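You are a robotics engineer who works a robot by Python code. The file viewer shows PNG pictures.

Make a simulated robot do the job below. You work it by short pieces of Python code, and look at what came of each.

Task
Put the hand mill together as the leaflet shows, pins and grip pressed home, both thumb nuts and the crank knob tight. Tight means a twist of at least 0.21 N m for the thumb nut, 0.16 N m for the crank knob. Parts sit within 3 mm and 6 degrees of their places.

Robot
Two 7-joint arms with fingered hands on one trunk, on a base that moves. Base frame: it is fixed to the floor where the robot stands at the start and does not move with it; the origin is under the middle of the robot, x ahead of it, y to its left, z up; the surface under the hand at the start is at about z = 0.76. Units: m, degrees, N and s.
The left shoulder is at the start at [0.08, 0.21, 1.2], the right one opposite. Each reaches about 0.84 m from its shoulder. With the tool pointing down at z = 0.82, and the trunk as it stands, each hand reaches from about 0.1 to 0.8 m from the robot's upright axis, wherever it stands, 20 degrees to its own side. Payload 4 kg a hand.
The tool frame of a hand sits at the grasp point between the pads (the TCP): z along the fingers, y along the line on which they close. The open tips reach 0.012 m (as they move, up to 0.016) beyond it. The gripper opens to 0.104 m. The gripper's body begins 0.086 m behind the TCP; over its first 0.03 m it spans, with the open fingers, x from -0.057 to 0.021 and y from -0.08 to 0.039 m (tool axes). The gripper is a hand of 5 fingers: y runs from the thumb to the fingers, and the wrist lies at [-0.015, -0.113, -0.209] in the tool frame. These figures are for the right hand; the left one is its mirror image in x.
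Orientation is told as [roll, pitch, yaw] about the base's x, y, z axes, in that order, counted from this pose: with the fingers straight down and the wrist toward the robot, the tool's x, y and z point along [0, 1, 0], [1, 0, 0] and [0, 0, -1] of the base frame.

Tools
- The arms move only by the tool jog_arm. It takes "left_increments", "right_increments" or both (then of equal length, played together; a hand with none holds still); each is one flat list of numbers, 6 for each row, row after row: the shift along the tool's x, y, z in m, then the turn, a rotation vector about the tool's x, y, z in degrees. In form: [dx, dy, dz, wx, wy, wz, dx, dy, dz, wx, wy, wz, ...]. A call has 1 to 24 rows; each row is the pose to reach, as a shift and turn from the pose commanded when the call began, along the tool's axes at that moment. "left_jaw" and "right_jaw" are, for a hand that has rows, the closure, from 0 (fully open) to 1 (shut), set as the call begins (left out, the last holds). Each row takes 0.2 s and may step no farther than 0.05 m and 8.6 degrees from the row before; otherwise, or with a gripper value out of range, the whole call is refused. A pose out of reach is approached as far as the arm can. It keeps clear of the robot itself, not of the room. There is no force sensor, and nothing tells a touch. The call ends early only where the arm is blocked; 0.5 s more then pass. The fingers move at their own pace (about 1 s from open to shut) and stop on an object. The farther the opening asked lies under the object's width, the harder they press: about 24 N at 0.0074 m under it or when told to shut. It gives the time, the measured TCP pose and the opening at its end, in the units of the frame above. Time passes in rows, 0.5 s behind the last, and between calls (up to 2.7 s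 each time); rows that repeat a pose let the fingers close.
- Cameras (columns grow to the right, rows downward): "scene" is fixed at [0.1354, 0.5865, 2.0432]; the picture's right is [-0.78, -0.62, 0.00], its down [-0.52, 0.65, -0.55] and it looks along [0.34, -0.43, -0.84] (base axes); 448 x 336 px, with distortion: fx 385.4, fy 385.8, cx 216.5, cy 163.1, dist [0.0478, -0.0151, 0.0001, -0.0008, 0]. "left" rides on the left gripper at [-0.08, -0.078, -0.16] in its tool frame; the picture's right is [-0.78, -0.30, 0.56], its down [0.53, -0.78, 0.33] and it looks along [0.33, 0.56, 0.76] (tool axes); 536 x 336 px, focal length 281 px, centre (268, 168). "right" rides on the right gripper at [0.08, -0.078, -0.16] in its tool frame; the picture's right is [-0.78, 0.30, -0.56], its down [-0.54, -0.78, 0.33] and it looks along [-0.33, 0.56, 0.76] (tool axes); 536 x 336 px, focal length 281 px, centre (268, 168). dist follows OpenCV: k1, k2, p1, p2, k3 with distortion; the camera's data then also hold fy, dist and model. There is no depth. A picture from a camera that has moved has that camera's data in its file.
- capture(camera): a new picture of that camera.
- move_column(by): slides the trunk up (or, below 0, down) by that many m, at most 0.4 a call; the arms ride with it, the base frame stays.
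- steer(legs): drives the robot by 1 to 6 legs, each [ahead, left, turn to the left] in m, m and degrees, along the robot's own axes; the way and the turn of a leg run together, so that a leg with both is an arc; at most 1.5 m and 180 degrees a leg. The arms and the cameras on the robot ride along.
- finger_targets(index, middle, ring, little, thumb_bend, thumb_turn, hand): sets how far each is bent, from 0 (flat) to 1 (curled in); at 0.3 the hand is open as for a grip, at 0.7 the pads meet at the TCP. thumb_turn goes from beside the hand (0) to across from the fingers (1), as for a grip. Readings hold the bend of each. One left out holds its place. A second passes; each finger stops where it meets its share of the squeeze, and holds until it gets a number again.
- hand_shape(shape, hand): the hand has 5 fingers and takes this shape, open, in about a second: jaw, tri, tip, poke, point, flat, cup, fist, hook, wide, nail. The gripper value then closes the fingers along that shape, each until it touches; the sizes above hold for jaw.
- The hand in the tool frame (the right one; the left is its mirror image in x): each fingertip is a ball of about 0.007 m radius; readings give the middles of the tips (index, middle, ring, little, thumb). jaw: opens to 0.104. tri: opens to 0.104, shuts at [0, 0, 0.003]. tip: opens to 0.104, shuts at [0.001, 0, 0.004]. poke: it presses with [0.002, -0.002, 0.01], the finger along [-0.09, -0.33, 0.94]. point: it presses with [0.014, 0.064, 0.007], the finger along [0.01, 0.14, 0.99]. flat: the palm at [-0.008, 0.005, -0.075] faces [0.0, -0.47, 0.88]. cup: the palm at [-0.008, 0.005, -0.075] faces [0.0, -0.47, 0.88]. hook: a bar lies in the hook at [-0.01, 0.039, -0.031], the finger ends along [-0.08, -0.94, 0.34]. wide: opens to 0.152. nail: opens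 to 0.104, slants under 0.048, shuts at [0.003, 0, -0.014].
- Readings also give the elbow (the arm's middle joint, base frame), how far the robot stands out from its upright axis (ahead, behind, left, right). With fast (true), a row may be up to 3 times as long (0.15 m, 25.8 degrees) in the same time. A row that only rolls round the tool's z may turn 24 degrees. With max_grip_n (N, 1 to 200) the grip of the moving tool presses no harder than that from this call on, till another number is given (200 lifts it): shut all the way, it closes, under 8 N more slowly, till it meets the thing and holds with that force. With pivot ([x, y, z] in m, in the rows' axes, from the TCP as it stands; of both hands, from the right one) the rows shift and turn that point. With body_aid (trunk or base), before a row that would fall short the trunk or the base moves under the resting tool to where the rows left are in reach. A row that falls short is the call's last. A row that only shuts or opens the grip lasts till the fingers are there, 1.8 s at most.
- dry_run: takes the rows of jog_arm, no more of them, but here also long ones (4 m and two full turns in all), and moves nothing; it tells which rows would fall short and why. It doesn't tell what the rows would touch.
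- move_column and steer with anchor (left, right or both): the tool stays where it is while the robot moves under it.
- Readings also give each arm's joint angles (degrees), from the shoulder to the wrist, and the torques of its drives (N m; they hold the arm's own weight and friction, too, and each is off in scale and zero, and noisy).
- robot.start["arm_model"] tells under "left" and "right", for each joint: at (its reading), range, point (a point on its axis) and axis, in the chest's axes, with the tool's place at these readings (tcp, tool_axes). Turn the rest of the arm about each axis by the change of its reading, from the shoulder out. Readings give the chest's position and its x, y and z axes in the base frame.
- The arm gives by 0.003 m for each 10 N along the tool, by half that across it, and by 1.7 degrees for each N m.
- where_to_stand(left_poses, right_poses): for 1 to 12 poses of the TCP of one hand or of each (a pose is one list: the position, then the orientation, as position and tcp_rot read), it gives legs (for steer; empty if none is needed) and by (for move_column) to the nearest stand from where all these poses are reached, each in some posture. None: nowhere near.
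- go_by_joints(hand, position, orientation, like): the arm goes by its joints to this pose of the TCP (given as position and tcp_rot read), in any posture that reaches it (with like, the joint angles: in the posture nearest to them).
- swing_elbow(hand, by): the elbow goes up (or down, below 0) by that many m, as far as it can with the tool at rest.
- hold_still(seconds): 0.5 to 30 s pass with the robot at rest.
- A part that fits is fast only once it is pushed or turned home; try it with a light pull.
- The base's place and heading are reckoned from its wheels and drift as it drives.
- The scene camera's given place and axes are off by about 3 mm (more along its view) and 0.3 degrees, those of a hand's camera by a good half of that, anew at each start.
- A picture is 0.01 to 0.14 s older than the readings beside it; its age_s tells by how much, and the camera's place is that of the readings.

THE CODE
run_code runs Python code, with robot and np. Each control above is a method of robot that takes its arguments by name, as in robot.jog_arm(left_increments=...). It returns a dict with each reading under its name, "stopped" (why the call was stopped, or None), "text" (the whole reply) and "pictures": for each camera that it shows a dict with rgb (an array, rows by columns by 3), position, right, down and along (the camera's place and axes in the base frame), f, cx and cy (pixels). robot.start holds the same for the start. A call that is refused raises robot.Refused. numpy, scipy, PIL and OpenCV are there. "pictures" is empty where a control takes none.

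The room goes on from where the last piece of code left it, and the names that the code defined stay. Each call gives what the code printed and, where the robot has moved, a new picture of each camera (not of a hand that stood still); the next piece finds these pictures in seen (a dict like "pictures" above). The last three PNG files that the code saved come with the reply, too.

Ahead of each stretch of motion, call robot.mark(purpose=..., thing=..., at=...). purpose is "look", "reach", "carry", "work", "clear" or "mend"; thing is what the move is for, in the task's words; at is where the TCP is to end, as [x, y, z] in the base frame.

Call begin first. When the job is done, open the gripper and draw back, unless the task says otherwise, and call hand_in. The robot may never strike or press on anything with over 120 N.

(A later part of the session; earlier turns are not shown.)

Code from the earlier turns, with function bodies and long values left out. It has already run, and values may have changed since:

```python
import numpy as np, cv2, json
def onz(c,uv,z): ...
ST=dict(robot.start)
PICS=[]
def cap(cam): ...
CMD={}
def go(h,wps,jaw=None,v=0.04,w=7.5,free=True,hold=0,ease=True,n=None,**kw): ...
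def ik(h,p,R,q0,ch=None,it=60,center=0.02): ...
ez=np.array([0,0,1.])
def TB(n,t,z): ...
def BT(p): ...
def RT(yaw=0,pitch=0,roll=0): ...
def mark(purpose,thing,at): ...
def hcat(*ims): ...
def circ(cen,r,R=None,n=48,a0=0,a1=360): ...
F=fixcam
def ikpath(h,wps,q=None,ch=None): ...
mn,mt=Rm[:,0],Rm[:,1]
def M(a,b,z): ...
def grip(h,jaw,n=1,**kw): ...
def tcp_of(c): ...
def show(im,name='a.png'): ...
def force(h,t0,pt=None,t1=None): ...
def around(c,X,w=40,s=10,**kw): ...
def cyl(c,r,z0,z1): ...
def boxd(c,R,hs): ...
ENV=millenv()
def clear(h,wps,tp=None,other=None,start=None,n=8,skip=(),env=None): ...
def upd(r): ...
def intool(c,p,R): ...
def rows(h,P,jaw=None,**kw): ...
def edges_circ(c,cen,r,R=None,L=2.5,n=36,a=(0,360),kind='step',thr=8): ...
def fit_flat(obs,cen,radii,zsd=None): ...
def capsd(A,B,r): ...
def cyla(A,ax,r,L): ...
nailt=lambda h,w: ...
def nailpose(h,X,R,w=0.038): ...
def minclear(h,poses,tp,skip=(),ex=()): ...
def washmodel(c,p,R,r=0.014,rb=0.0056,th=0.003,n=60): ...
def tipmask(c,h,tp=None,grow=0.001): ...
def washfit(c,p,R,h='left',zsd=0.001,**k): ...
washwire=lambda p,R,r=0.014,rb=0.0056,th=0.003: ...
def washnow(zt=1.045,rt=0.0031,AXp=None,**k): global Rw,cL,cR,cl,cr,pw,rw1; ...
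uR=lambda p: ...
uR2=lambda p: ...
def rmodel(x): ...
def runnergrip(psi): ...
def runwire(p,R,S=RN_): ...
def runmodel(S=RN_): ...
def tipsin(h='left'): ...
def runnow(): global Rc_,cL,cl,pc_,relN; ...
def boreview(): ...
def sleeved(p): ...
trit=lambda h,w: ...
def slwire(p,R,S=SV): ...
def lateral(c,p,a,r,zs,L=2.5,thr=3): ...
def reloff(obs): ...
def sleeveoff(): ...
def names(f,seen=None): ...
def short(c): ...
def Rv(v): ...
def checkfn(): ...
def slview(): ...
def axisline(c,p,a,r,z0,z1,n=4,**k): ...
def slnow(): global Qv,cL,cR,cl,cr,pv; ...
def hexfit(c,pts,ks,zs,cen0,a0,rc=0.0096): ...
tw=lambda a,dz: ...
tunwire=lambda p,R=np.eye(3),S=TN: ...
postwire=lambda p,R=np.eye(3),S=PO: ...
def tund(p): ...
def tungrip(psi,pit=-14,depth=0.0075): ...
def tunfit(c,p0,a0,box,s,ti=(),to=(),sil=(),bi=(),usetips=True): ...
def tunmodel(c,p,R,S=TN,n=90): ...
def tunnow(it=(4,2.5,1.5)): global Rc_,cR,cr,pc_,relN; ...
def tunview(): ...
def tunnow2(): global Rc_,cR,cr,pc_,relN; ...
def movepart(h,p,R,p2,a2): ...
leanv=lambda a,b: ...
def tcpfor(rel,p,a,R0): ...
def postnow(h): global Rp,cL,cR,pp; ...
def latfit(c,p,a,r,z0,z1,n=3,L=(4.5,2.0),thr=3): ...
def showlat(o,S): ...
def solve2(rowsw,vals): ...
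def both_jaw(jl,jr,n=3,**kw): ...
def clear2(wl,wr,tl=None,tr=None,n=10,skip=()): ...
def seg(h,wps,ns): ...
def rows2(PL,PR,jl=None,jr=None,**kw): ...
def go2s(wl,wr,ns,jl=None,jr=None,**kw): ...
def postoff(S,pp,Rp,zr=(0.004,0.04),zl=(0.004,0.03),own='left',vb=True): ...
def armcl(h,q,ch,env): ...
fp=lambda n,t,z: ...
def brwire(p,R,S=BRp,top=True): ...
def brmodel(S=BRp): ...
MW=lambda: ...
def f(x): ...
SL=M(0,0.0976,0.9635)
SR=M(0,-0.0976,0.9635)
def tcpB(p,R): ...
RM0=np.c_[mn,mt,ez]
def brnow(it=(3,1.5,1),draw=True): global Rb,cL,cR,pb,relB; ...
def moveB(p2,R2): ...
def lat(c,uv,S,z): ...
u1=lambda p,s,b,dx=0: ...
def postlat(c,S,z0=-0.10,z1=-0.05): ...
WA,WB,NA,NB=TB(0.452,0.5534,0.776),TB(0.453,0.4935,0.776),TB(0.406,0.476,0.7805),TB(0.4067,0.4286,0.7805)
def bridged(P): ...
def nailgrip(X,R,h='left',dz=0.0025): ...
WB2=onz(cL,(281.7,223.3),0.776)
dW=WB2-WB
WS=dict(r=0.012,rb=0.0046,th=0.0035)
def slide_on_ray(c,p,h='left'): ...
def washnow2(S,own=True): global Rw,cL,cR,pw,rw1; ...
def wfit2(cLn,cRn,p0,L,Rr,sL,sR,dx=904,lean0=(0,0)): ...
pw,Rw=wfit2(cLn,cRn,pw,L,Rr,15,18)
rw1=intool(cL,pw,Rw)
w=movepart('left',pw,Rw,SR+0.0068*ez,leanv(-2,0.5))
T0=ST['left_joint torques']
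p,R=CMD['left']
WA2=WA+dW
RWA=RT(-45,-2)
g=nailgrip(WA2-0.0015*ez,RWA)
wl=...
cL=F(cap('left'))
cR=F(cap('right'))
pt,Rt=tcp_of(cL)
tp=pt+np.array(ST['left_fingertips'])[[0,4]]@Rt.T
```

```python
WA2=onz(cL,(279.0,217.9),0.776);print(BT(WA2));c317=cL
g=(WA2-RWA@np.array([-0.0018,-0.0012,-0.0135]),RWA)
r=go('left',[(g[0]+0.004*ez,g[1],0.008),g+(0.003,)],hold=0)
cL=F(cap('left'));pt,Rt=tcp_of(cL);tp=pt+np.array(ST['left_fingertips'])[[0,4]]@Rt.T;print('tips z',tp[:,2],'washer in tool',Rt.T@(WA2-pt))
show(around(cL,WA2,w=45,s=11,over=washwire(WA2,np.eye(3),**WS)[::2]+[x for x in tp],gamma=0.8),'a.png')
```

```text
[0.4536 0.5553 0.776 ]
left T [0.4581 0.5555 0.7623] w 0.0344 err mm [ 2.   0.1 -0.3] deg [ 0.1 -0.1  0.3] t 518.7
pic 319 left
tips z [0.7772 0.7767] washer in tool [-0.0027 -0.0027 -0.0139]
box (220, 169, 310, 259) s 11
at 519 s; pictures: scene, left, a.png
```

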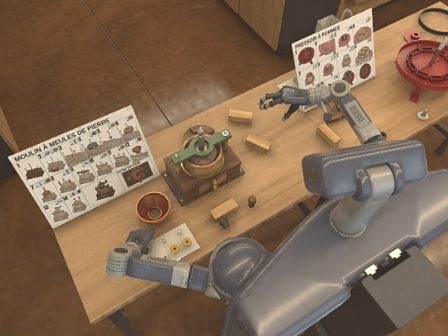

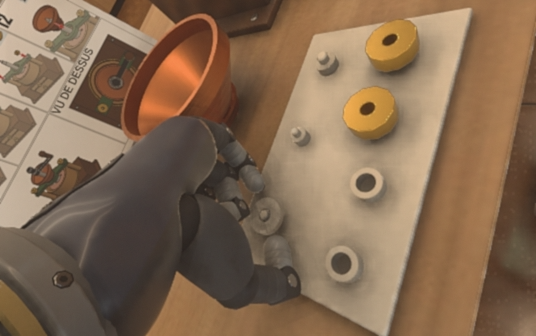

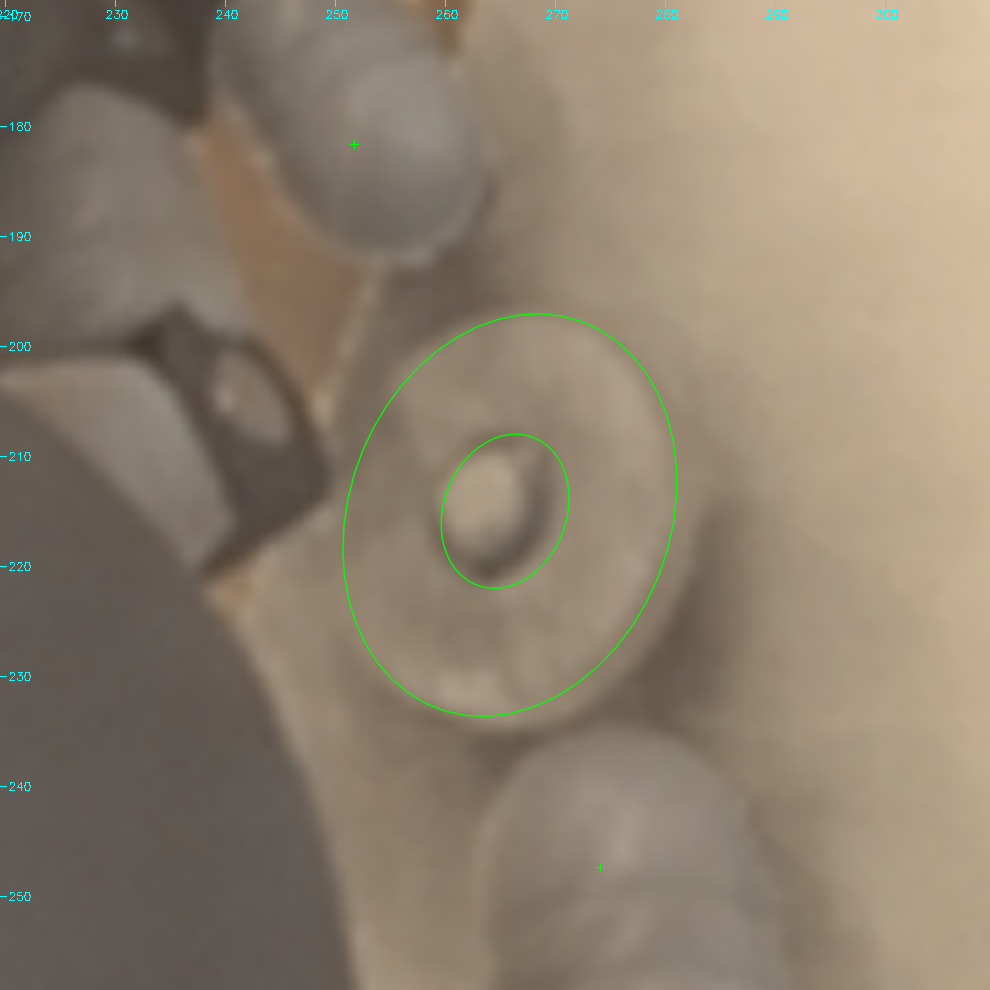

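```python
r=grip('left',1.0,2,max_grip_n=5)
p,R=CMD['left'];mark('carry','second steel washer',SL)
r=rows('left',[(p+z*ez,R) for z in (0.004,0.01,0.018,0.026)])
cL=F(cap('left'));pt,Rt=tcp_of(cL);print(np.array(ST['left_fingertips'])[[0,4]])
pw,Rw=pt+Rt@rw1[0],Rt@rw1[1]
show(hcat(around(cL,pw,w=35,s=13,gamma=0.8),around(cL,pw,w=35,s=13,over=washwire(pw,Rw,**WS),gamma=0.8)),'a.png')
```

```text
left grip w 0.0188 bend [0.73, 0.98, 1.0, 1.0, 0.5, 1.0] err [ 1.3  0.4 -0.2] t 520.4
[[-0.0025  0.016  -0.0139]
 [ 0.0091 -0.0044 -0.054 ]
 [ 0.0233 -0.0071 -0.0621]
 [ 0.0367 -0.0068 -0.0678]
 [-0.0031 -0.0181 -0.0147]]
left T [0.4567 0.5534 0.7875] w 0.0186 err [ 0.1 -2.1 -1. ] stopped None t 521.7
pic 320 left
[[-0.0025  0.016  -0.0139]
 [-0.0031 -0.0181 -0.0147]]
box (238, 177, 308, 247) s 13
box (238, 177, 308, 247) s 13
at 522 s; pictures: scene, left, a.png
```

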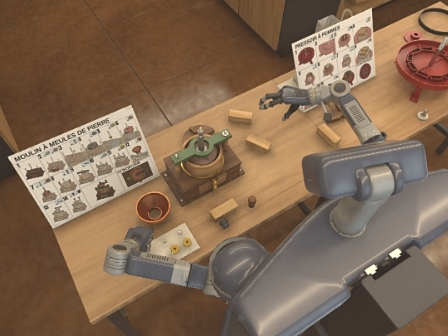

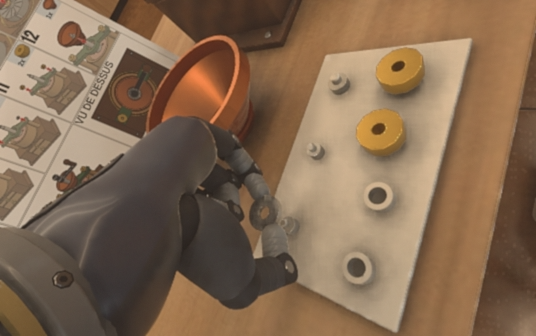

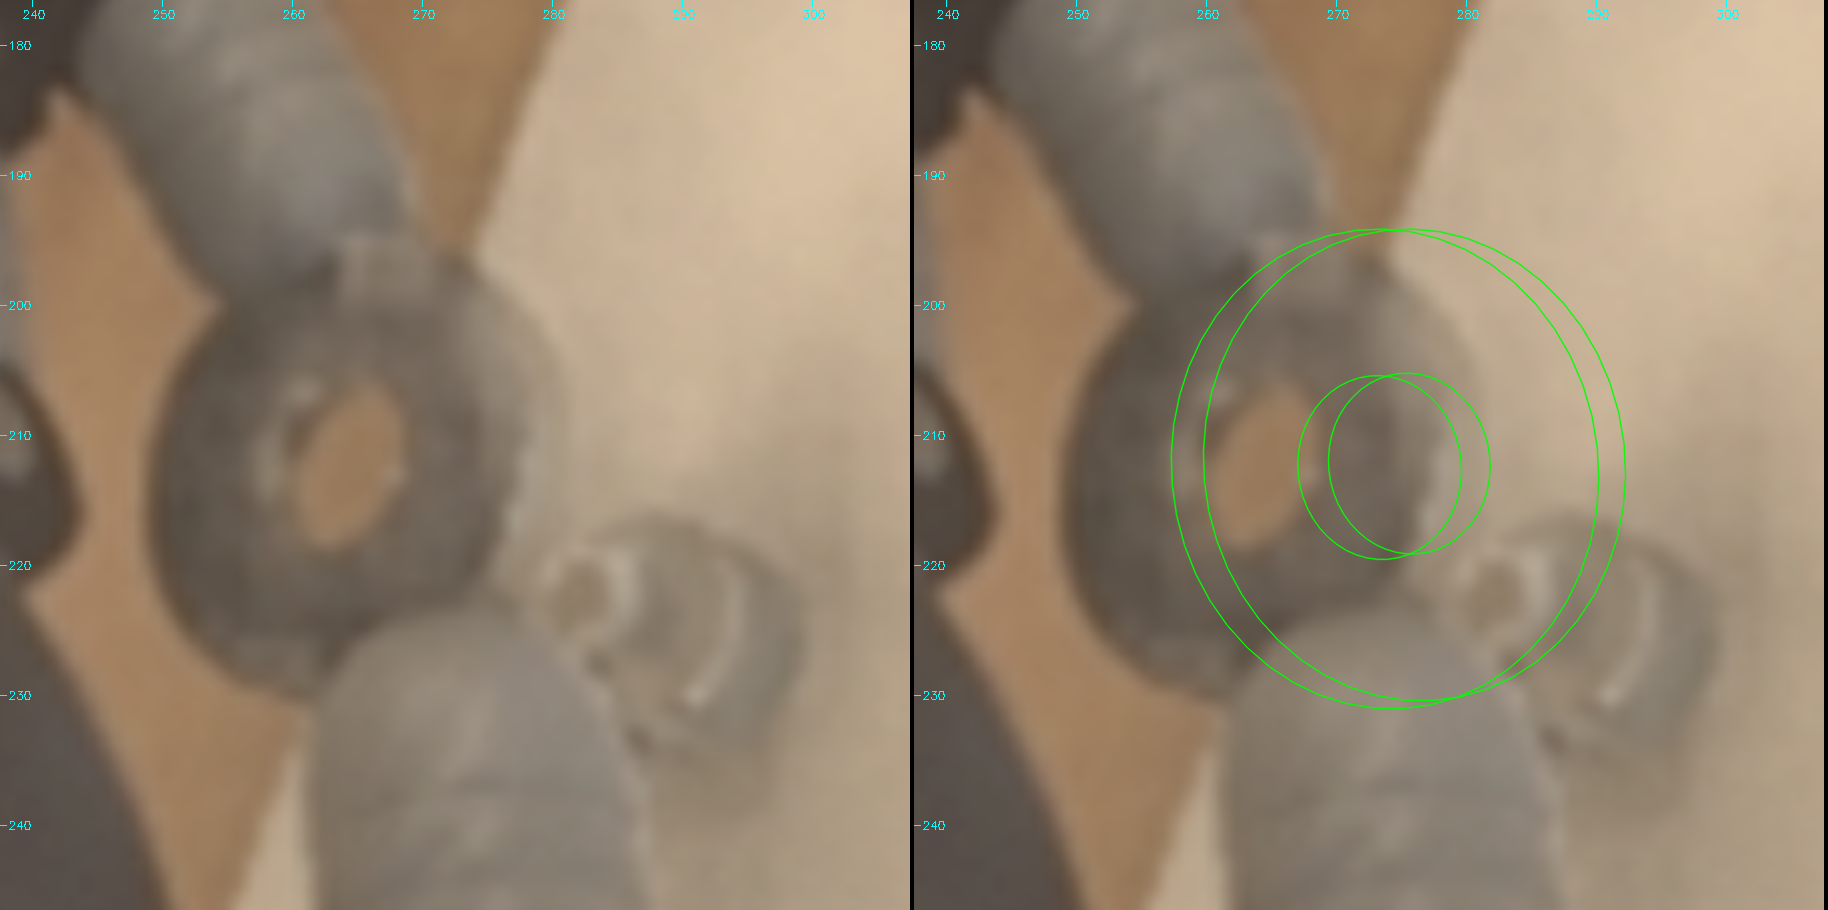

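```python
p0=onz(cL,(262.8,212.3),(pt+Rt@np.array([0,0,-0.0135]))[2])
pw,Rw=washfit(cL,p0,np.eye(3),**WS);pw=slide_on_ray(cL,pw);rw1=intool(cL,pw,Rw);print(Rt.T@Rw[:,2])
R3=RT(-20,0);w3=(SL+0.0115*ez-R3@rw1[0],R3)
wl=[(TB(0.47,0.53,0.88),RT(-40)),(TB(0.55,0.42,0.975),RT(-28)),(w3[0]+0.014*ez-0.015*mn+0.015*mt,R3),(w3[0]+0.003*ez,R3),w3]
clear('left',wl,skip=('swA',));ikpath('left',wl)
r=go('left',[wl[0]+(0.025,),wl[1]+(0.035,),wl[2]+(0.03,),wl[3]+(0.01,),wl[4]+(0.004,)],hold=1)
washnow2(SL)
```

```text
n 67 med 0.14 sd [0.69 0.29 0.94 0.9  0.66 3.69] | T [0.4552 0.5529 0.8015] lean [ 0.1 -0.2] heading 20.5
slide -2.4 [-0.0029 -0.0009 -0.0159]
[ 0.0009  0.0386 -0.9993]
left {'studL': (9, np.float64(5.0), 51), 'leaflet': (19, np.float64(5.0), 36), 'bridge': (20, np.float64(5.0), 51)}
left [0.47 0.53 0.88] [  26.   21.   10.   99.   34. -106.  -62.] err 0.0 0.0 elbow [0.19 0.46 0.92]
left [0.55  0.42  0.975] [ 28.  37. -24. 101.  33. -99. -16.] err 0.0 0.0 elbow [0.26 0.51 0.96]
left [0.6143 0.3555 0.9731] [ 27.  51. -45.  88.  35. -85.   8.] err 0.0 0.0 elbow [0.3  0.54 1.01]
left [0.6295 0.3407 0.9621] [ 27.  54. -51.  84.  37. -80.  12.] err 0.0 0.0 elbow [0.32 0.55 1.03]
left [0.6295 0.3407 0.9591] [ 28.  55. -54.  84.  39. -78.  13.] err 0.0 0.0 elbow [0.32 0.56 1.03]
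left T [0.63   0.3417 0.9592] w 0.0176 err mm [0.5 1.  0.1] deg [-0.2  0.2  0.1] t 525.7
pic 321 left
pic 322 right
box (244, 184, 304, 244) s 15
box (107, -6, 157, 43) s 18
box (244, 184, 304, 244) s 15
box (107, -6, 157, 43) s 18
washer [0.0004 0.001  0.0116] [[-0.0025, 0.016, -0.0139], [-0.0028, -0.0185, -0.0138]]
at 526 s; pictures: scene, left, a.png, b.png
```

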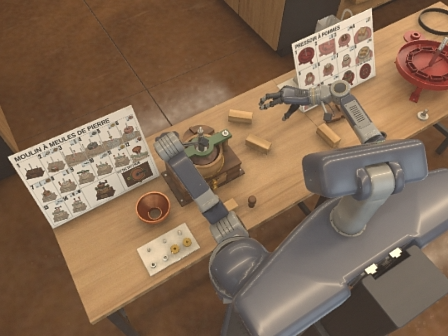

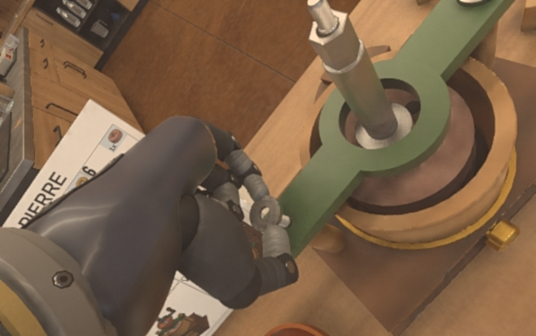

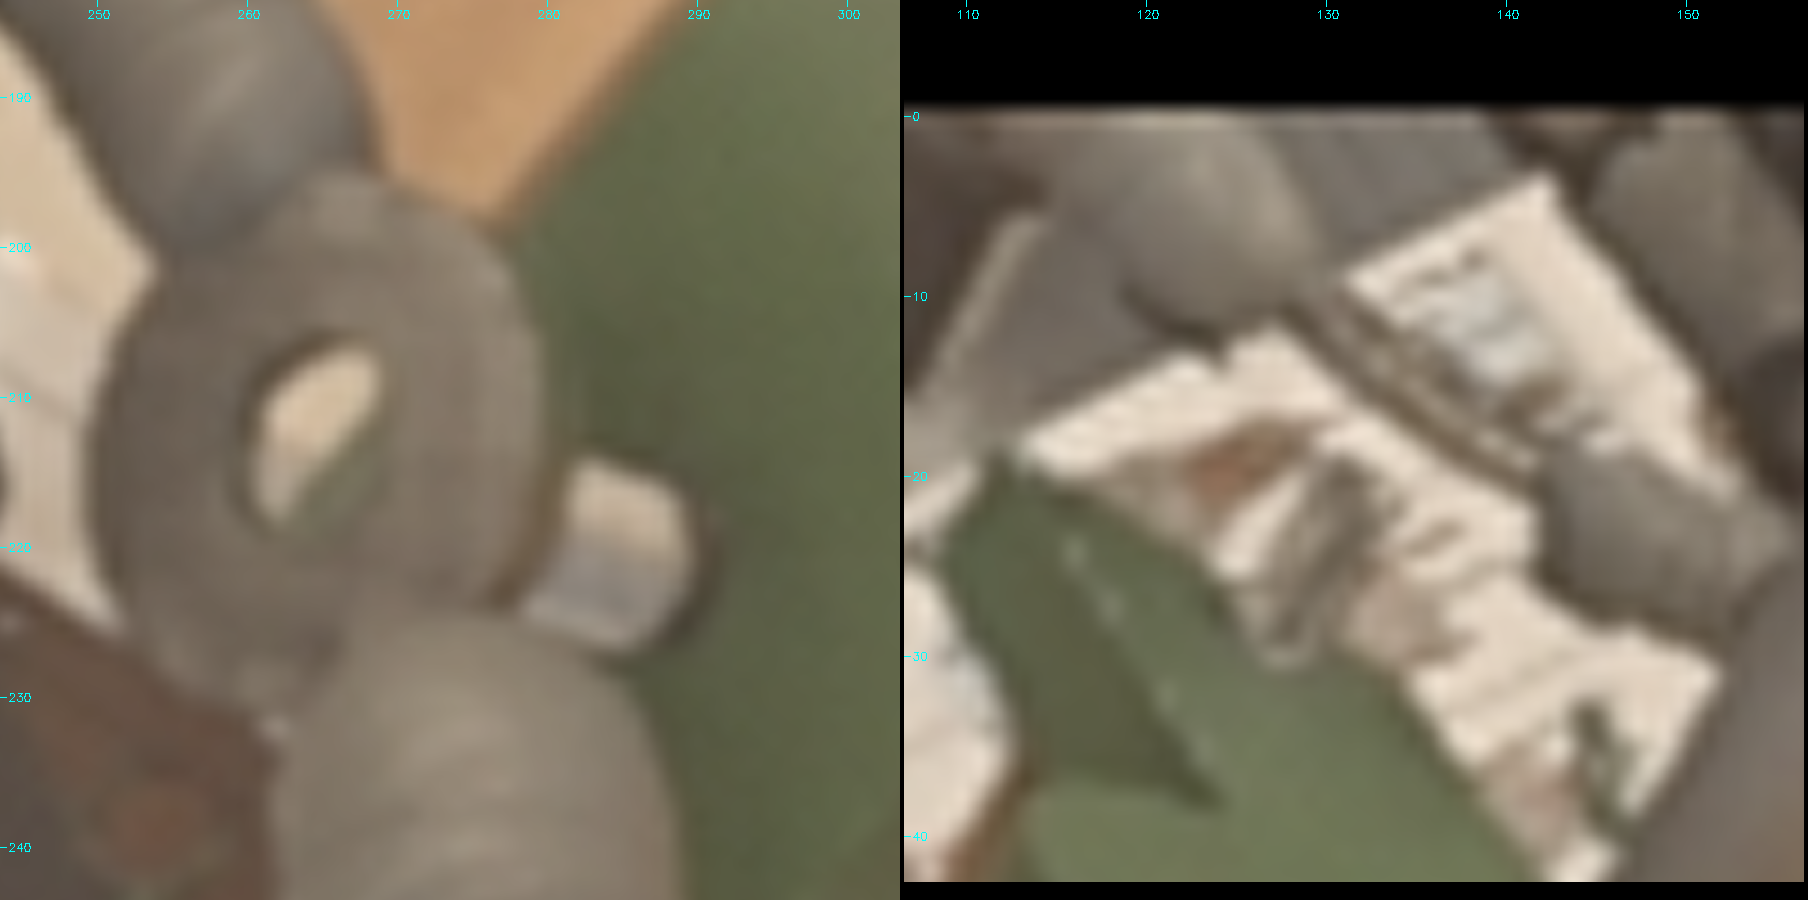

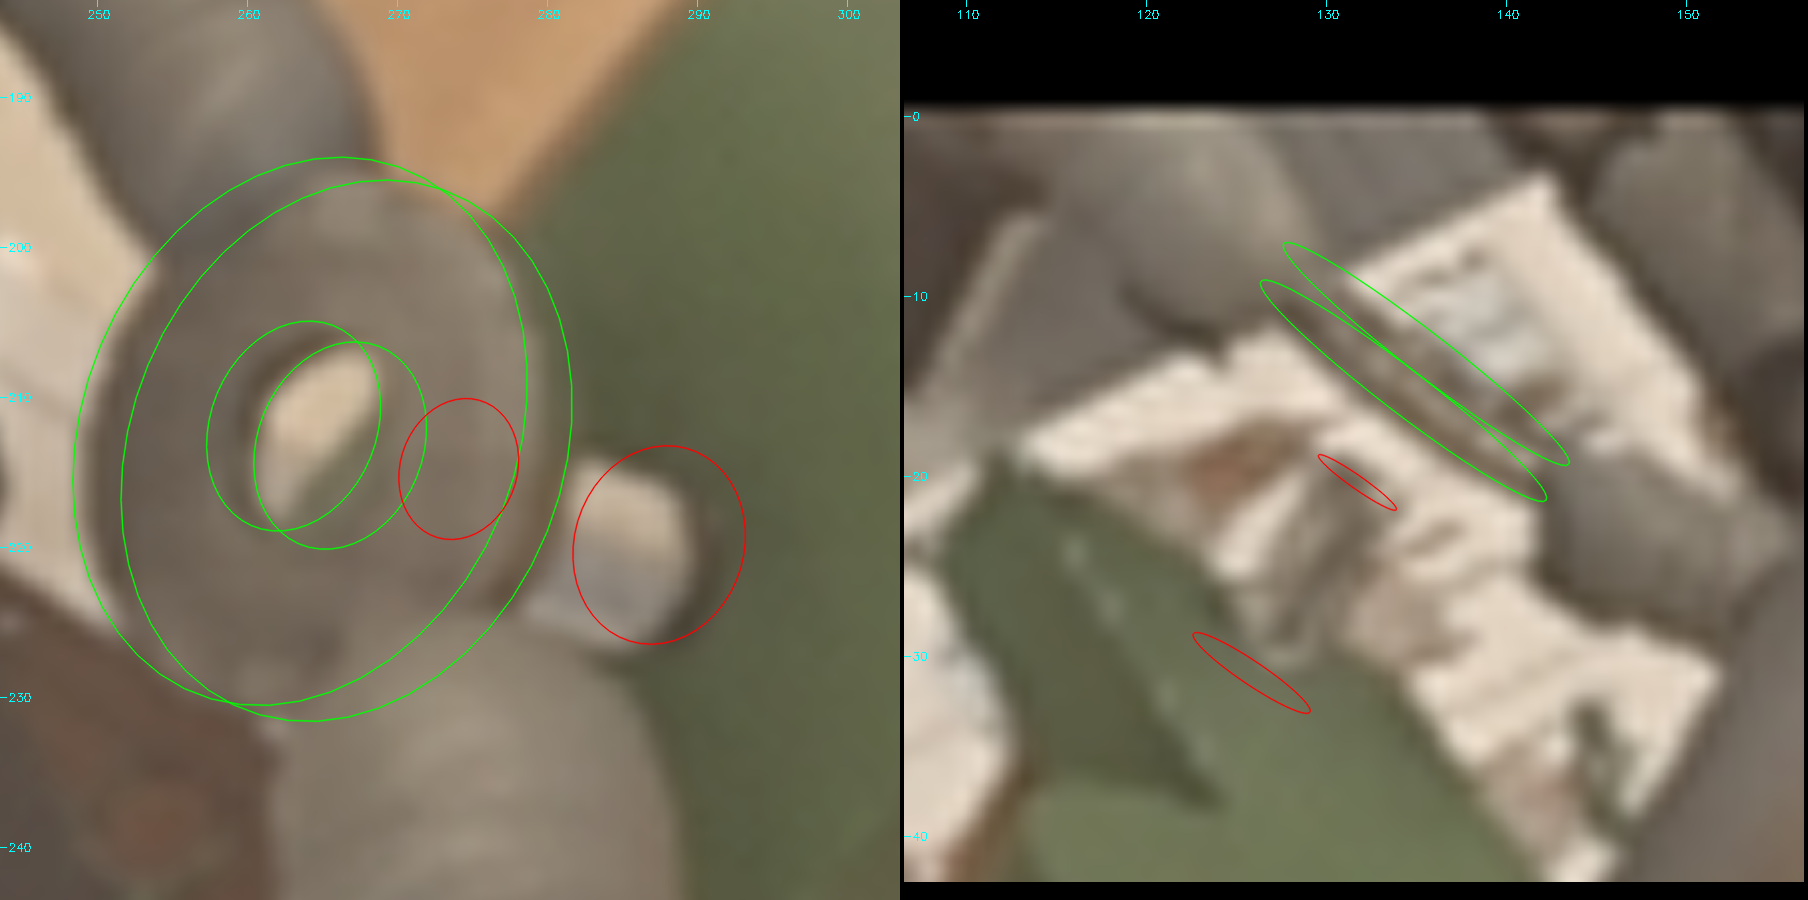

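```python
p,R=CMD['left'];p=p-0.0009*mn-0.00045*mt;T0=ST['left_joint torques']
r=rows('left',[(p-z*ez,R) for z in (0.002,0.0045,0.0065,0.008,0.010,0.012)]);print(force('left',T0))
washnow2(SL)
```

```text
left T [0.6283 0.3417 0.9463] w 0.0181 err [-0.4  1.3 -0.8] stopped None t 527.2
(array([ 1. , -0.7, -1.5]), array([ 0.3,  0.5, -0.1, -0.3,  0. , -0. , -0. ]))
pic 323 left
pic 324 right
box (232, 178, 292, 238) s 15
box (107, -6, 157, 43) s 18
box (232, 178, 292, 238) s 15
box (107, -6, 157, 43) s 18
washer [-0.0011  0.0013 -0.0015] [[-0.0025, 0.016, -0.0139], [-0.0037, -0.0181, -0.0145]]
at 527 s; pictures: scene, left, a.png, b.png
```

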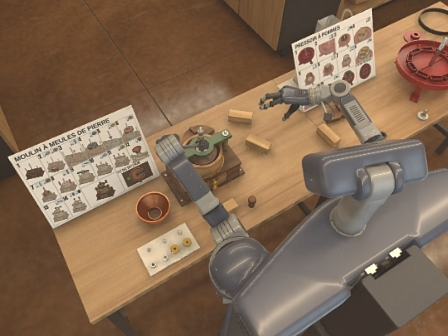

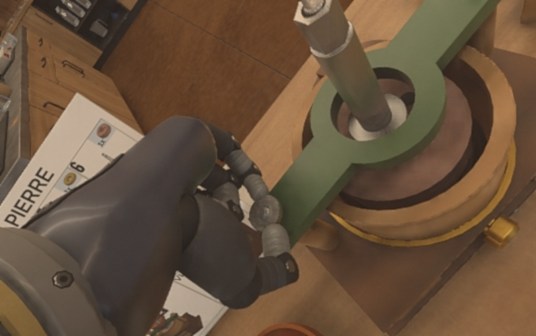

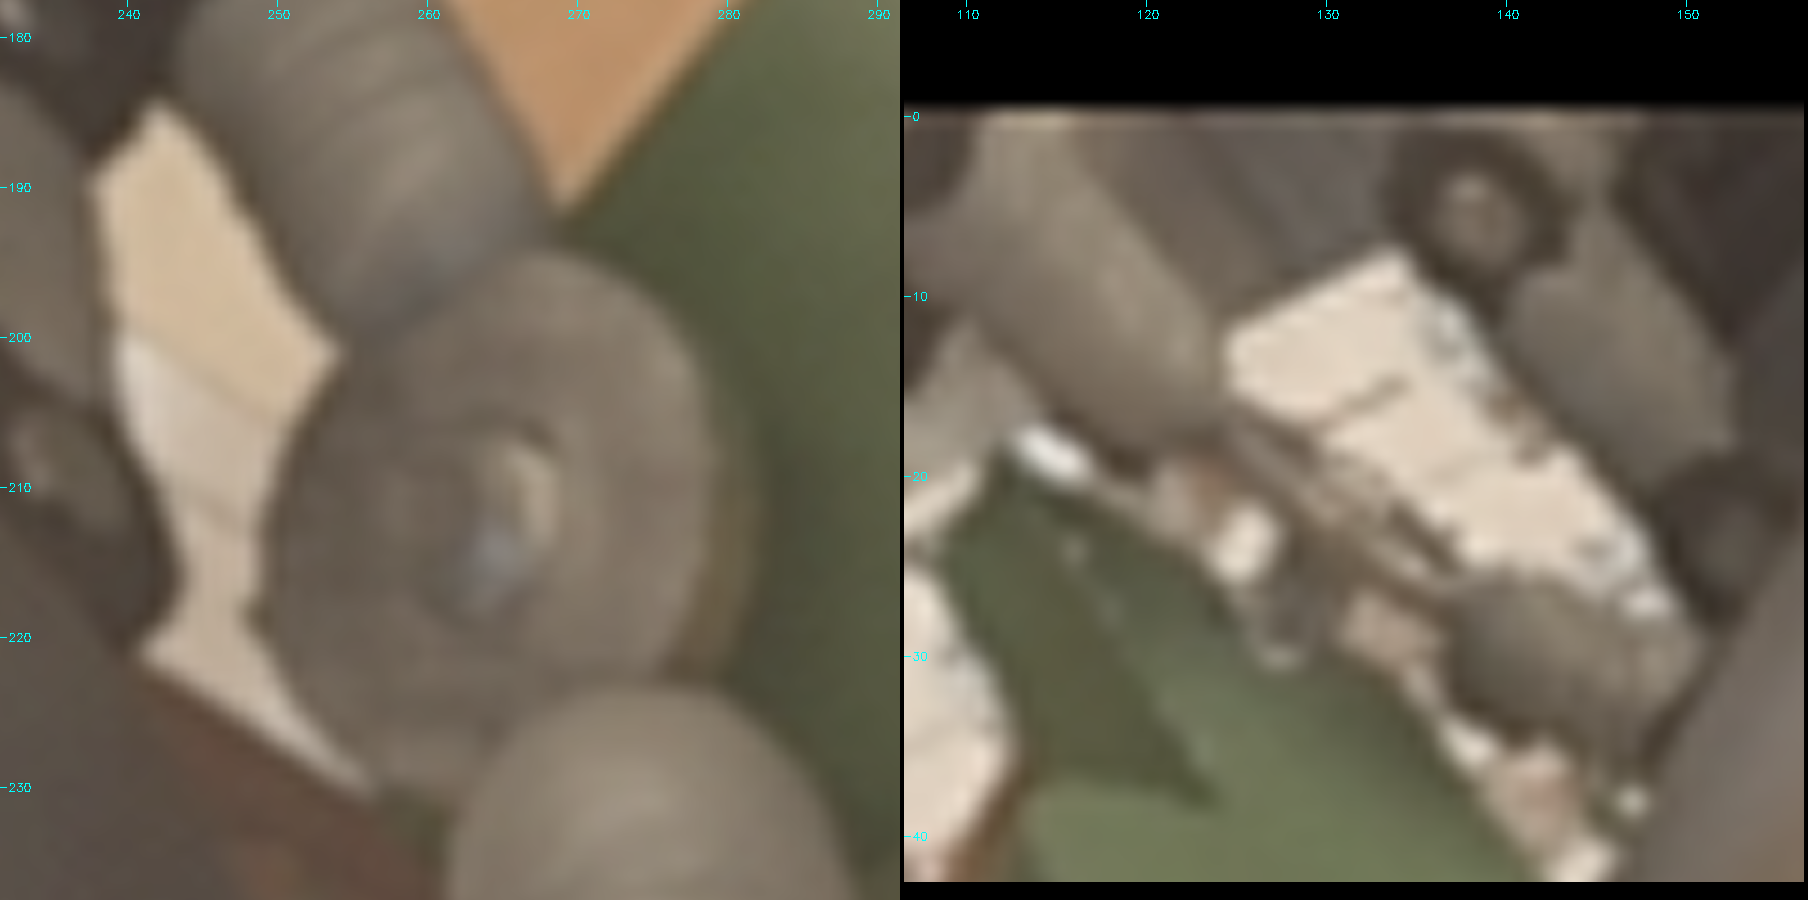

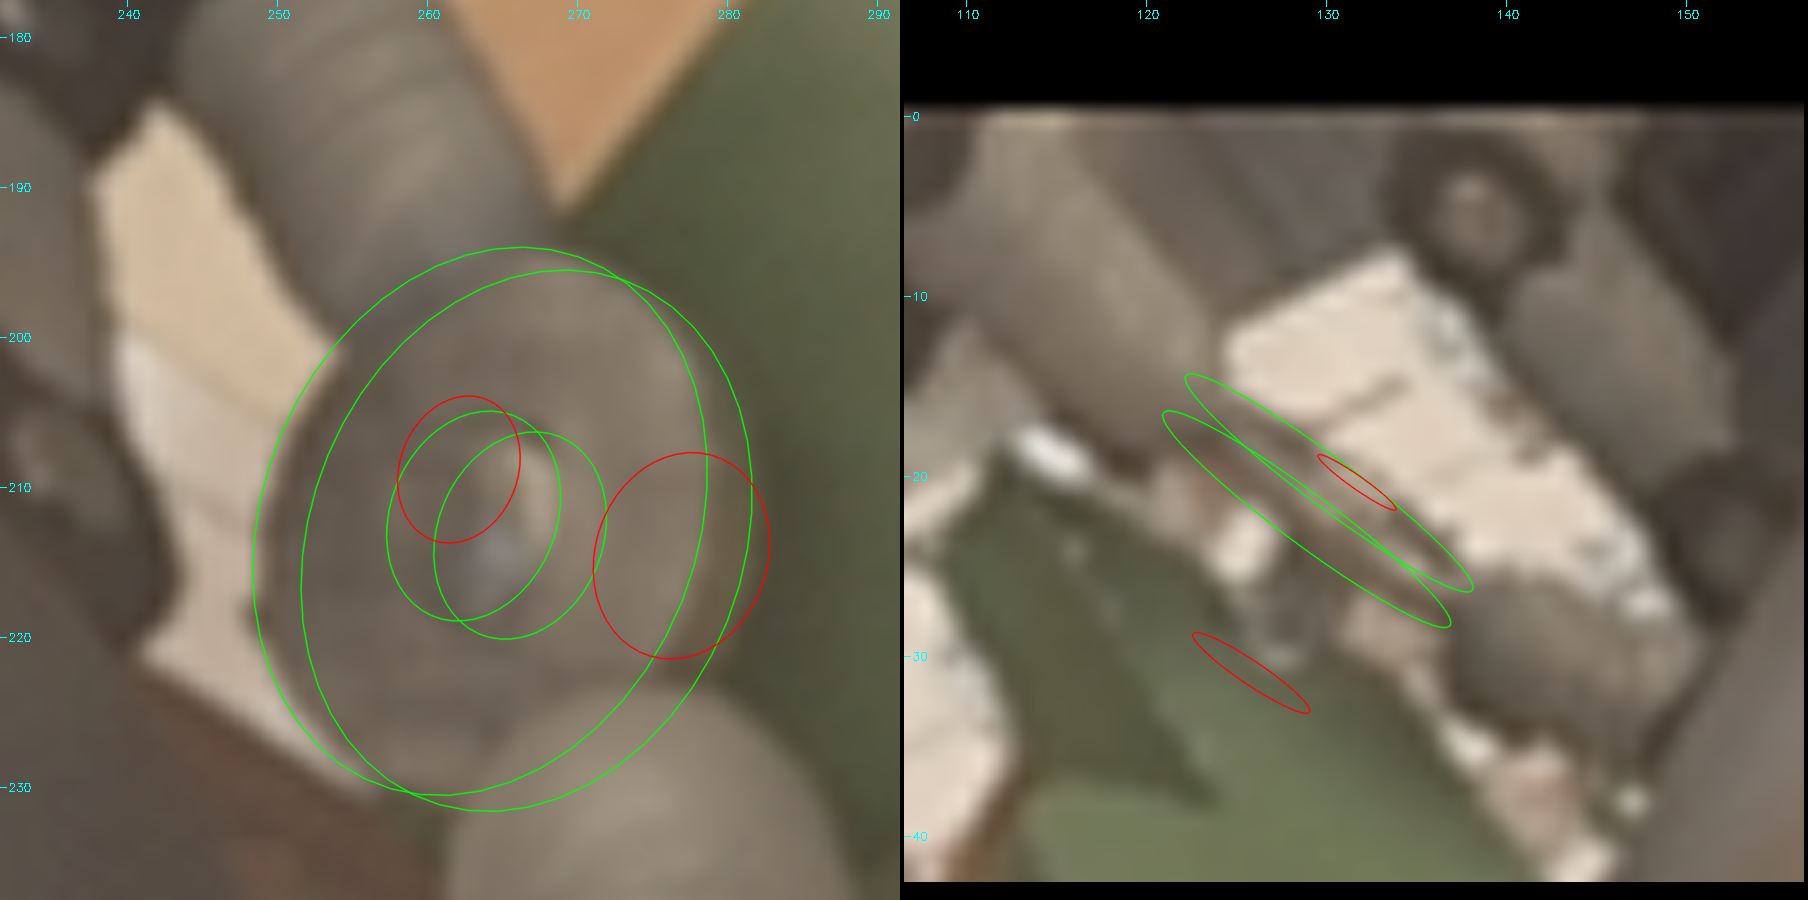

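```python
cs_=[F(PICS[i]) for i in (306,308,317,319,320)]
NU=dict(R=0.01505,rb=0.0044,th=0.012)
def nutpoly(p,R,z=0,S=NU):
    a=np.radians(np.arange(13)*30);return p+np.c_[S['R']*np.cos(a),S['R']*np.sin(a),np.full(13,z)]@R.T
nutwire=lambda p,R,S=NU:[nutpoly(p,R,0,S),nutpoly(p,R,-S['th'],S),circ(p,S['rb'],R)]
res={}
for nm,X in (('A',NA+dW),('B',NB+dW)):
    obs=[]
    for c in cs_:
        for it in range(1):
            e=edges_circ(c,X,0.0147,L=3.5,n=48,thr=10);e2=edges_circ(c,X,0.0044,L=3,n=24,thr=10)
        obs+=[(c,e,0),(c,e2,1)]
    res[nm]=fit_flat(obs,X,[0.0147,0.0044])
show(np.vstack([hcat(*[around(c,res[nm][0]-0.005*ez,w=38,s=5,step=0,over=nutwire(res[nm][0],np.eye(3)))[:380,:380] for c in cs_]) for nm in 'AB']),'a.png')
```

```text
T [0.4061 0.4785 0.7828] radii [14.42  4.14] sd [0.67 0.99 1.9  0.18 0.06] offs [-0.4 -0.5  0.1 -0.3  0.8  0.7  0.2  0.4 -0.7 -0.2]
T [0.4052 0.4337 0.7854] radii [14.34  4.01] sd [0.61 1.95 2.38 0.23 0.07] offs [-0.5 -1.2  0.2 -0.1  1.   1.4  0.3  0.7 -1.1 -0.6]
box (312, 181, 388, 257) s 5
box (300, 169, 376, 245) s 5
box (339, 84, 415, 160) s 5
box (332, 73, 408, 149) s 5
box (342, 94, 418, 170) s 5
box (333, 112, 409, 188) s 5
box (324, 94, 400, 170) s 5
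box (359, 21, 435, 97) s 5
box (354, 4, 430, 80) s 5
box (361, 32, 437, 108) s 5
at 527 s; pictures: a.png
```

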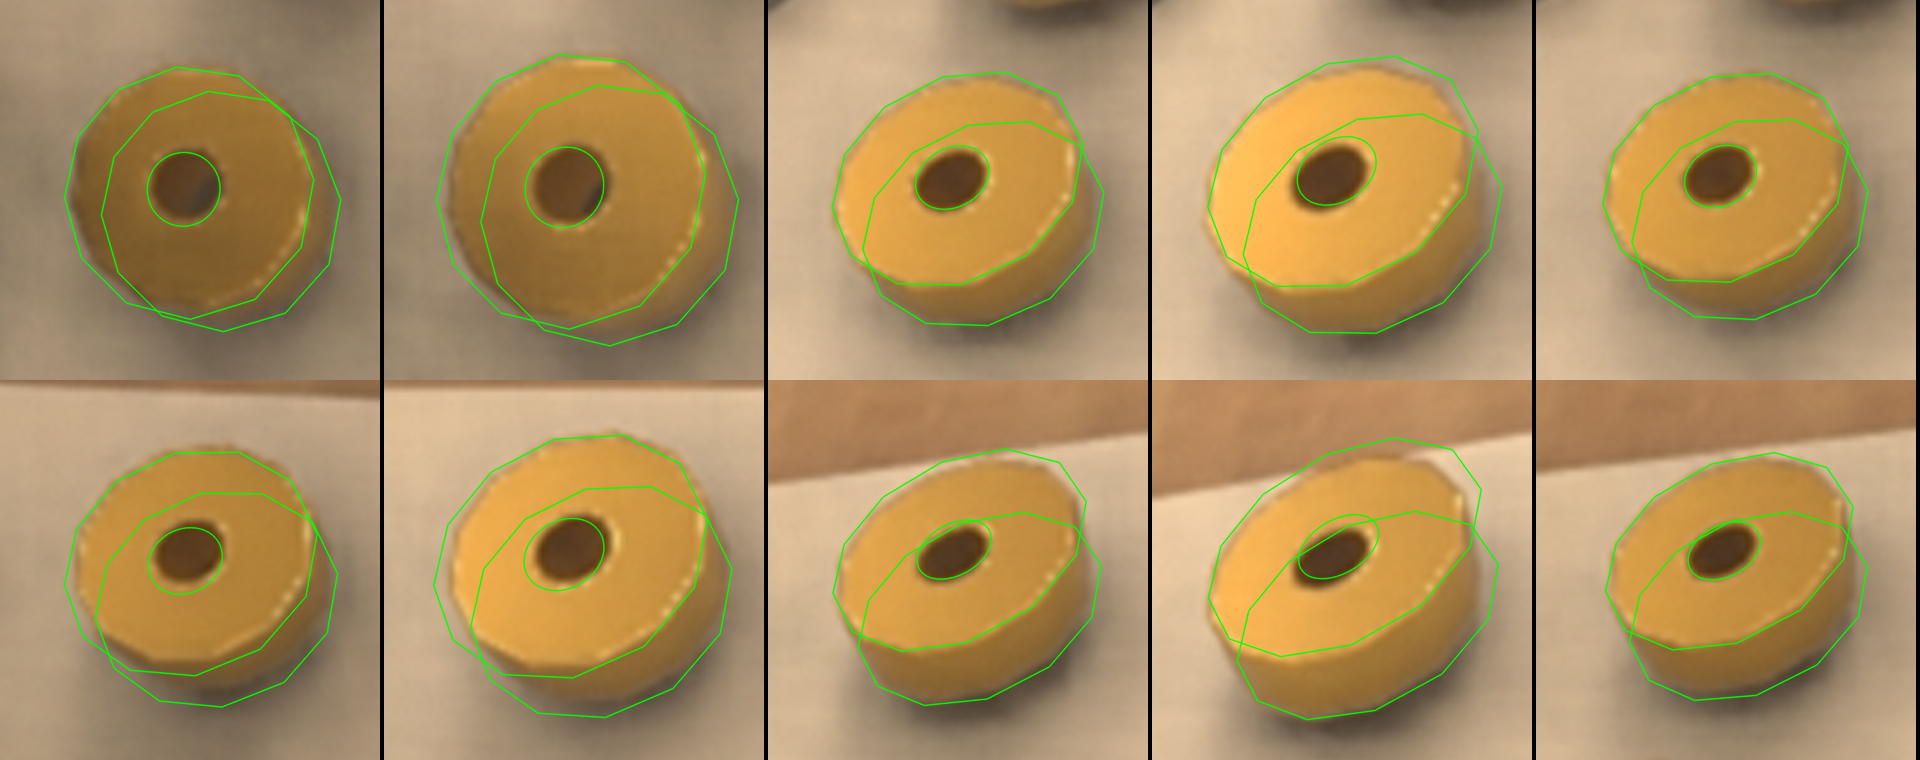

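```python
ZB=0.947;ENV['bridge']=lambda P:np.minimum(boxd(M(0,0,ZB-0.0064),RM0,np.array([0.0177,0.1134,0.0064]))(P),cyl(M(0,0,0),0.042,ZB-0.0128,ZB)(P))
NA2=onz(cs_[0],u1((186,187),5,(312,181,0,0)),0.7805);NB2=onz(cs_[0],u1((190,551-380),5,(333,112,0,0)),0.7805);print(BT(NA2),BT(NB2))
q0=np.array(ST['left_joint angles']);print(q0,ST['left joints allow a turn about the tool\'s z of'] if 'left joints allow a turn about the tool\'s z of' in ST else '')
for nm,S in (('SL',SL),('SR',SR)):
    print(nm)
    for rng in (range(-20,100,20),range(-20,-180,-20)):
        q=q0.copy()
        for yw in rng:
            g=(np.r_[S[:2],0.9625],RT(yw));q,ep,ea,P_=ik('left',*g,q,it=100)
            print(yw,q.round().astype(int),round(ep,1),BT(P_[3]).round(2),end=' ');clear('left',[g],start=g,n=1,tp=trit('left',0.04),skip=('studL','studR','postL','postR'))
```

```text
[0.4066 0.478  0.7805] [0.4068 0.4306 0.7805]
[-24.9  43.4  30.   85.2  -5.6 -89.2 -25.8] [110.0, -140.0]
SL
-20 [-35  51  47  85 -17 -89 -35] 0.0 [0.29 0.29 1.01] left {'bridge': (5, np.float64(1.0), 19), 'leaflet': (23, np.float64(1.0), 36)}
0 [-48  59  61  87 -40 -78 -22] 0.0 [0.27 0.23 1.05] left {'bridge': (8, np.float64(1.0), 19)}
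20 [-54  63  67  84 -60 -71   1] 0.0 [0.25 0.2  1.07] left {'bridge': (6, np.float64(1.0), 27)}
40 [-55  67  68  77 -79 -71  27] 0.0 [0.25 0.19 1.09] left {'bridge': (5, np.float64(1.0), 51)}
60 [-53  72  70  66 -95 -77  53] 0.0 [0.27 0.19 1.11] left {'bridge': (5, np.float64(1.0), 51)}
80 [ -48   78   75   52 -107  -86   78] 0.0 [0.3  0.2  1.14] left {'bridge': (5, np.float64(1.0), 51)}
-20 [-35  51  47  85 -17 -89 -35] 0.0 [0.29 0.29 1.01] left {'bridge': (5, np.float64(1.0), 19), 'leaflet': (23, np.float64(1.0), 36)}
-40 [-38  68  71  79 -29 -91 -70] 0.0 [0.32 0.24 1.1 ] left {'bridge': (4, np.float64(1.0), 19), 'leaflet': (27, np.float64(1.0), 8)}
-60 [-33  85  92  69 -49 -91 -97] 0.0 [0.35 0.25 1.19] left {'bridge': (4, np.float64(1.0), 19)}
-80 [ -25   91  102   56  -63  -95 -112] 0.0 [0.38 0.29 1.22] left {'bridge': (4, np.float64(1.0), 19)}
-100 [ -17   92  107   40  -73 -100 -121] 0.0 [0.39 0.32 1.23] left {'bridge': (4, np.float64(1.0), 19)}
-120 [  -9   89  106   19  -76 -107 -127] 0.0 [0.41 0.36 1.21] left {'bridge': (5, np.float64(1.0), 19)}
-140 [  -4   86   92    3  -66 -111 -134] 4.9 [0.41 0.39 1.2 ] left {'bridge': (5, np.float64(1.0), 27), 'sleeve': (25, np.float64(1.0), 36), 'spindle': (29, np.float64(1.0), 36)}
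-160 [  -7   88  123    3 -107 -114 -152] 11.6 [0.41 0.38 1.21] left {'bridge': (6, np.float64(1.0), 27), 'sleeve': (26, np.float64(1.0), 36), 'spindle': (30, np.float64(1.0), 8)}
SR
-20 [-45  55  29  67 -23 -79  -5] 0.0 [0.27 0.25 1.03] left {'bridge': (6, np.float64(1.0), 19)}
0 [-53  59  38  64 -45 -77  15] 0.0 [0.25 0.22 1.04] left {'bridge': (8, np.float64(1.0), 19)}
20 [-58  65  47  56 -66 -77  38] 0.0 [0.24 0.2  1.07] left {'bridge': (6, np.float64(1.0), 27), 'sleeve': (26, np.float64(1.0), 36), 'spindle': (30, np.float64(1.0), 8)}
40 [-57  73  55  42 -86 -81  63] 0.0 [0.26 0.18 1.12] left {'bridge': (5, np.float64(1.0), 27), 'sleeve': (25, np.float64(1.0), 36), 'spindle': (29, np.float64(1.0), 36)}
60 [-49  81  61  19 -97 -92  91] 0.0 [0.3  0.2  1.16] left {'bridge': (5, np.float64(1.0), 19)}
80 [ -41   86   58    3  -91 -100  115] 8.4 [0.33 0.22 1.18] left {'bridge': (4, np.float64(1.0), 19)}
-20 [-45  55  29  67 -23 -79  -5] 0.0 [0.27 0.25 1.03] left {'bridge': (6, np.float64(1.0), 19)}
-40 [-43  58  37  65 -14 -81 -30] 0.0 [0.28 0.25 1.04] left {'bridge': (5, np.float64(1.0), 51)}
-60 [-40  63  42  57  -9 -86 -53] 0.0 [0.31 0.25 1.06] left {'bridge': (5, np.float64(1.0), 51), 'spindle': (29, np.float64(1.0), 52)}
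-80 [-35  70  49  44 -10 -92 -73] 0.0 [0.33 0.26 1.1 ] left {'bridge': (5, np.float64(1.0), 51), 'spindle': (27, np.float64(1.0), 52)}
-100 [-27  79  52  23 -13 -93 -89] 0.0 [0.37 0.28 1.14] left {'bridge': (5, np.float64(1.0), 51)}
-120 [ -19   85   46    3  -10  -92 -102] 6.7 [0.39 0.32 1.17] left {'bridge': (5, np.float64(1.0), 51)}
-140 [ -21   86   32    3    0  -98 -118] 18.9 [0.39 0.31 1.17] left {'bridge': (5, np.float64(1.0), 51)}
-160 [ -22   86    5    3   21 -103 -134] 28.8 [0.39 0.31 1.17] left {'bridge': (6, np.float64(1.0), 27)}
at 527 s; pictures: none, as the robot has not moved
```

```python
p,R=CMD['left']
r=rows('left',[(p-z*ez,R) for z in (0.002,0.004)])
mark('clear','second steel washer',p+0.03*ez)
r=grip('left',0.67,1)
p,R=CMD['left'];RN=RT(0);ENV.pop('swA',None);ENV['standA']=cyl(WA2*[1,1,0],0.006,0.76,0.778)
def nutgrip(X,R,dz=0.0045):
    """X: middle of the nut's top; the pad centres go dz below it"""
    return X-dz*ez-R@np.array([0,-0.001,0.0035]),R
g=nutgrip(NB2,RN)
wl=[(p+0.035*ez,R),(TB(0.53,0.39,0.97),RT(-14)),(TB(0.43,0.425,0.89),RT(-3)),(g[0]+0.07*ez,RN)]
clear('left',wl,tp=nailt('left',0.036));clear('left',[g],start=wl[-1],tp=trit('left',0.042),skip=('nutB',));clear('left',[wl[-1]],start=wl[-1],tp=trit('left',0.104));ikpath('left',wl+[g])
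mark('reach','thumb nut',g[0])
r=go('left',[wl[0]+(0.018,),wl[1]+(0.035,),wl[2]+(0.04,),wl[3]+(0.025,)])
r=upd(robot.hand_shape(shape='tri',hand='left'))
r=go('left',[(g[0]+0.025*ez,RN,0.012)],jaw=0.6)
cL=F(cap('left'));cR=F(cap('right'));pt,Rt=tcp_of(cL);tp=pt+np.array(ST['left_fingertips'])[[0,1,4]]@Rt.T;print(np.array(ST['left_fingertips']))
show(hcat(around(cL,NB2,w=45,s=10,over=nutwire(NB2,np.eye(3))+[x for x in tp],gamma=0.8),around(cR,SL,w=22,s=18,gamma=0.8)),'a.png')
```

```text
left T [0.6274 0.3413 0.9437] w 0.0181 err [-1.3  0.8  0.6] stopped None t 527.9
left grip w 0.0344 bend [0.68, 0.93, 0.96, 0.97, 0.48, 1.0] err [-1.3  0.6  0.9] t 529.4
[[-0.0023  0.0245 -0.0145]
 [ 0.0092 -0.0043 -0.0474]
 [ 0.0247 -0.008  -0.058 ]
 [ 0.0364 -0.0082 -0.0622]
 [-0.0014 -0.0246 -0.0144]]
left {'bridge': (8, np.float64(0.12), 19), 'studL': (10, np.float64(0.12), 25), 'leaflet': (18, np.float64(0.12), 36), 'postL': (25, np.float64(0.12), 19)}
left {'stand': (1, np.float64(1.0), 26), 'table': (7, np.float64(1.0), 19), 'nutA': (25, np.float64(1.0), 27)}
left {}
left [0.6287 0.3405 0.9781] [-25.  48.  31.  85.  -8. -93. -27.] err 0.0 0.0 elbow [0.3  0.33 1.  ]
left [0.53 0.39 0.97] [ -41.   41.   53.  110.  -15. -101.  -36.] err 0.0 0.0 elbow [0.25 0.29 0.98]
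left [0.43  0.425 0.89 ] [-67.  -7.  69. 127.   8. -87.   0.] err 0.0 0.0 elbow [0.08 0.46 0.92]
left [0.4078 0.4306 0.8495] [-52. -21.  46. 126.   8. -74.  13.] err 0.0 0.0 elbow [0.03 0.51 0.94]
left [0.4078 0.4306 0.7795] [-44. -25.  35. 115.   5. -58.  15.] err 0.0 0.0 elbow [0.01 0.52 0.95]
left T [0.4084 0.4319 0.8501] w 0.0344 err mm [0.6 1.3 0.6] deg [-0.2  0.1  0.1] t 532.6
left T [0.407  0.4293 0.8053] w 0.0427 err mm [-0.8 -1.3  0.8] deg [-0.2  0.1  0. ] t 535.2
pic 325 left
pic 326 right
[[-0.0083  0.0257  0.0039]
 [ 0.0091  0.026   0.0049]
 [ 0.0251 -0.0065 -0.0559]
 [ 0.0357 -0.0099 -0.063 ]
 [ 0.0004 -0.0301  0.0017]]
box (244, 179, 334, 269) s 10
box (109, -1, 153, 42) s 18
at 535 s; pictures: scene, left, a.png
```

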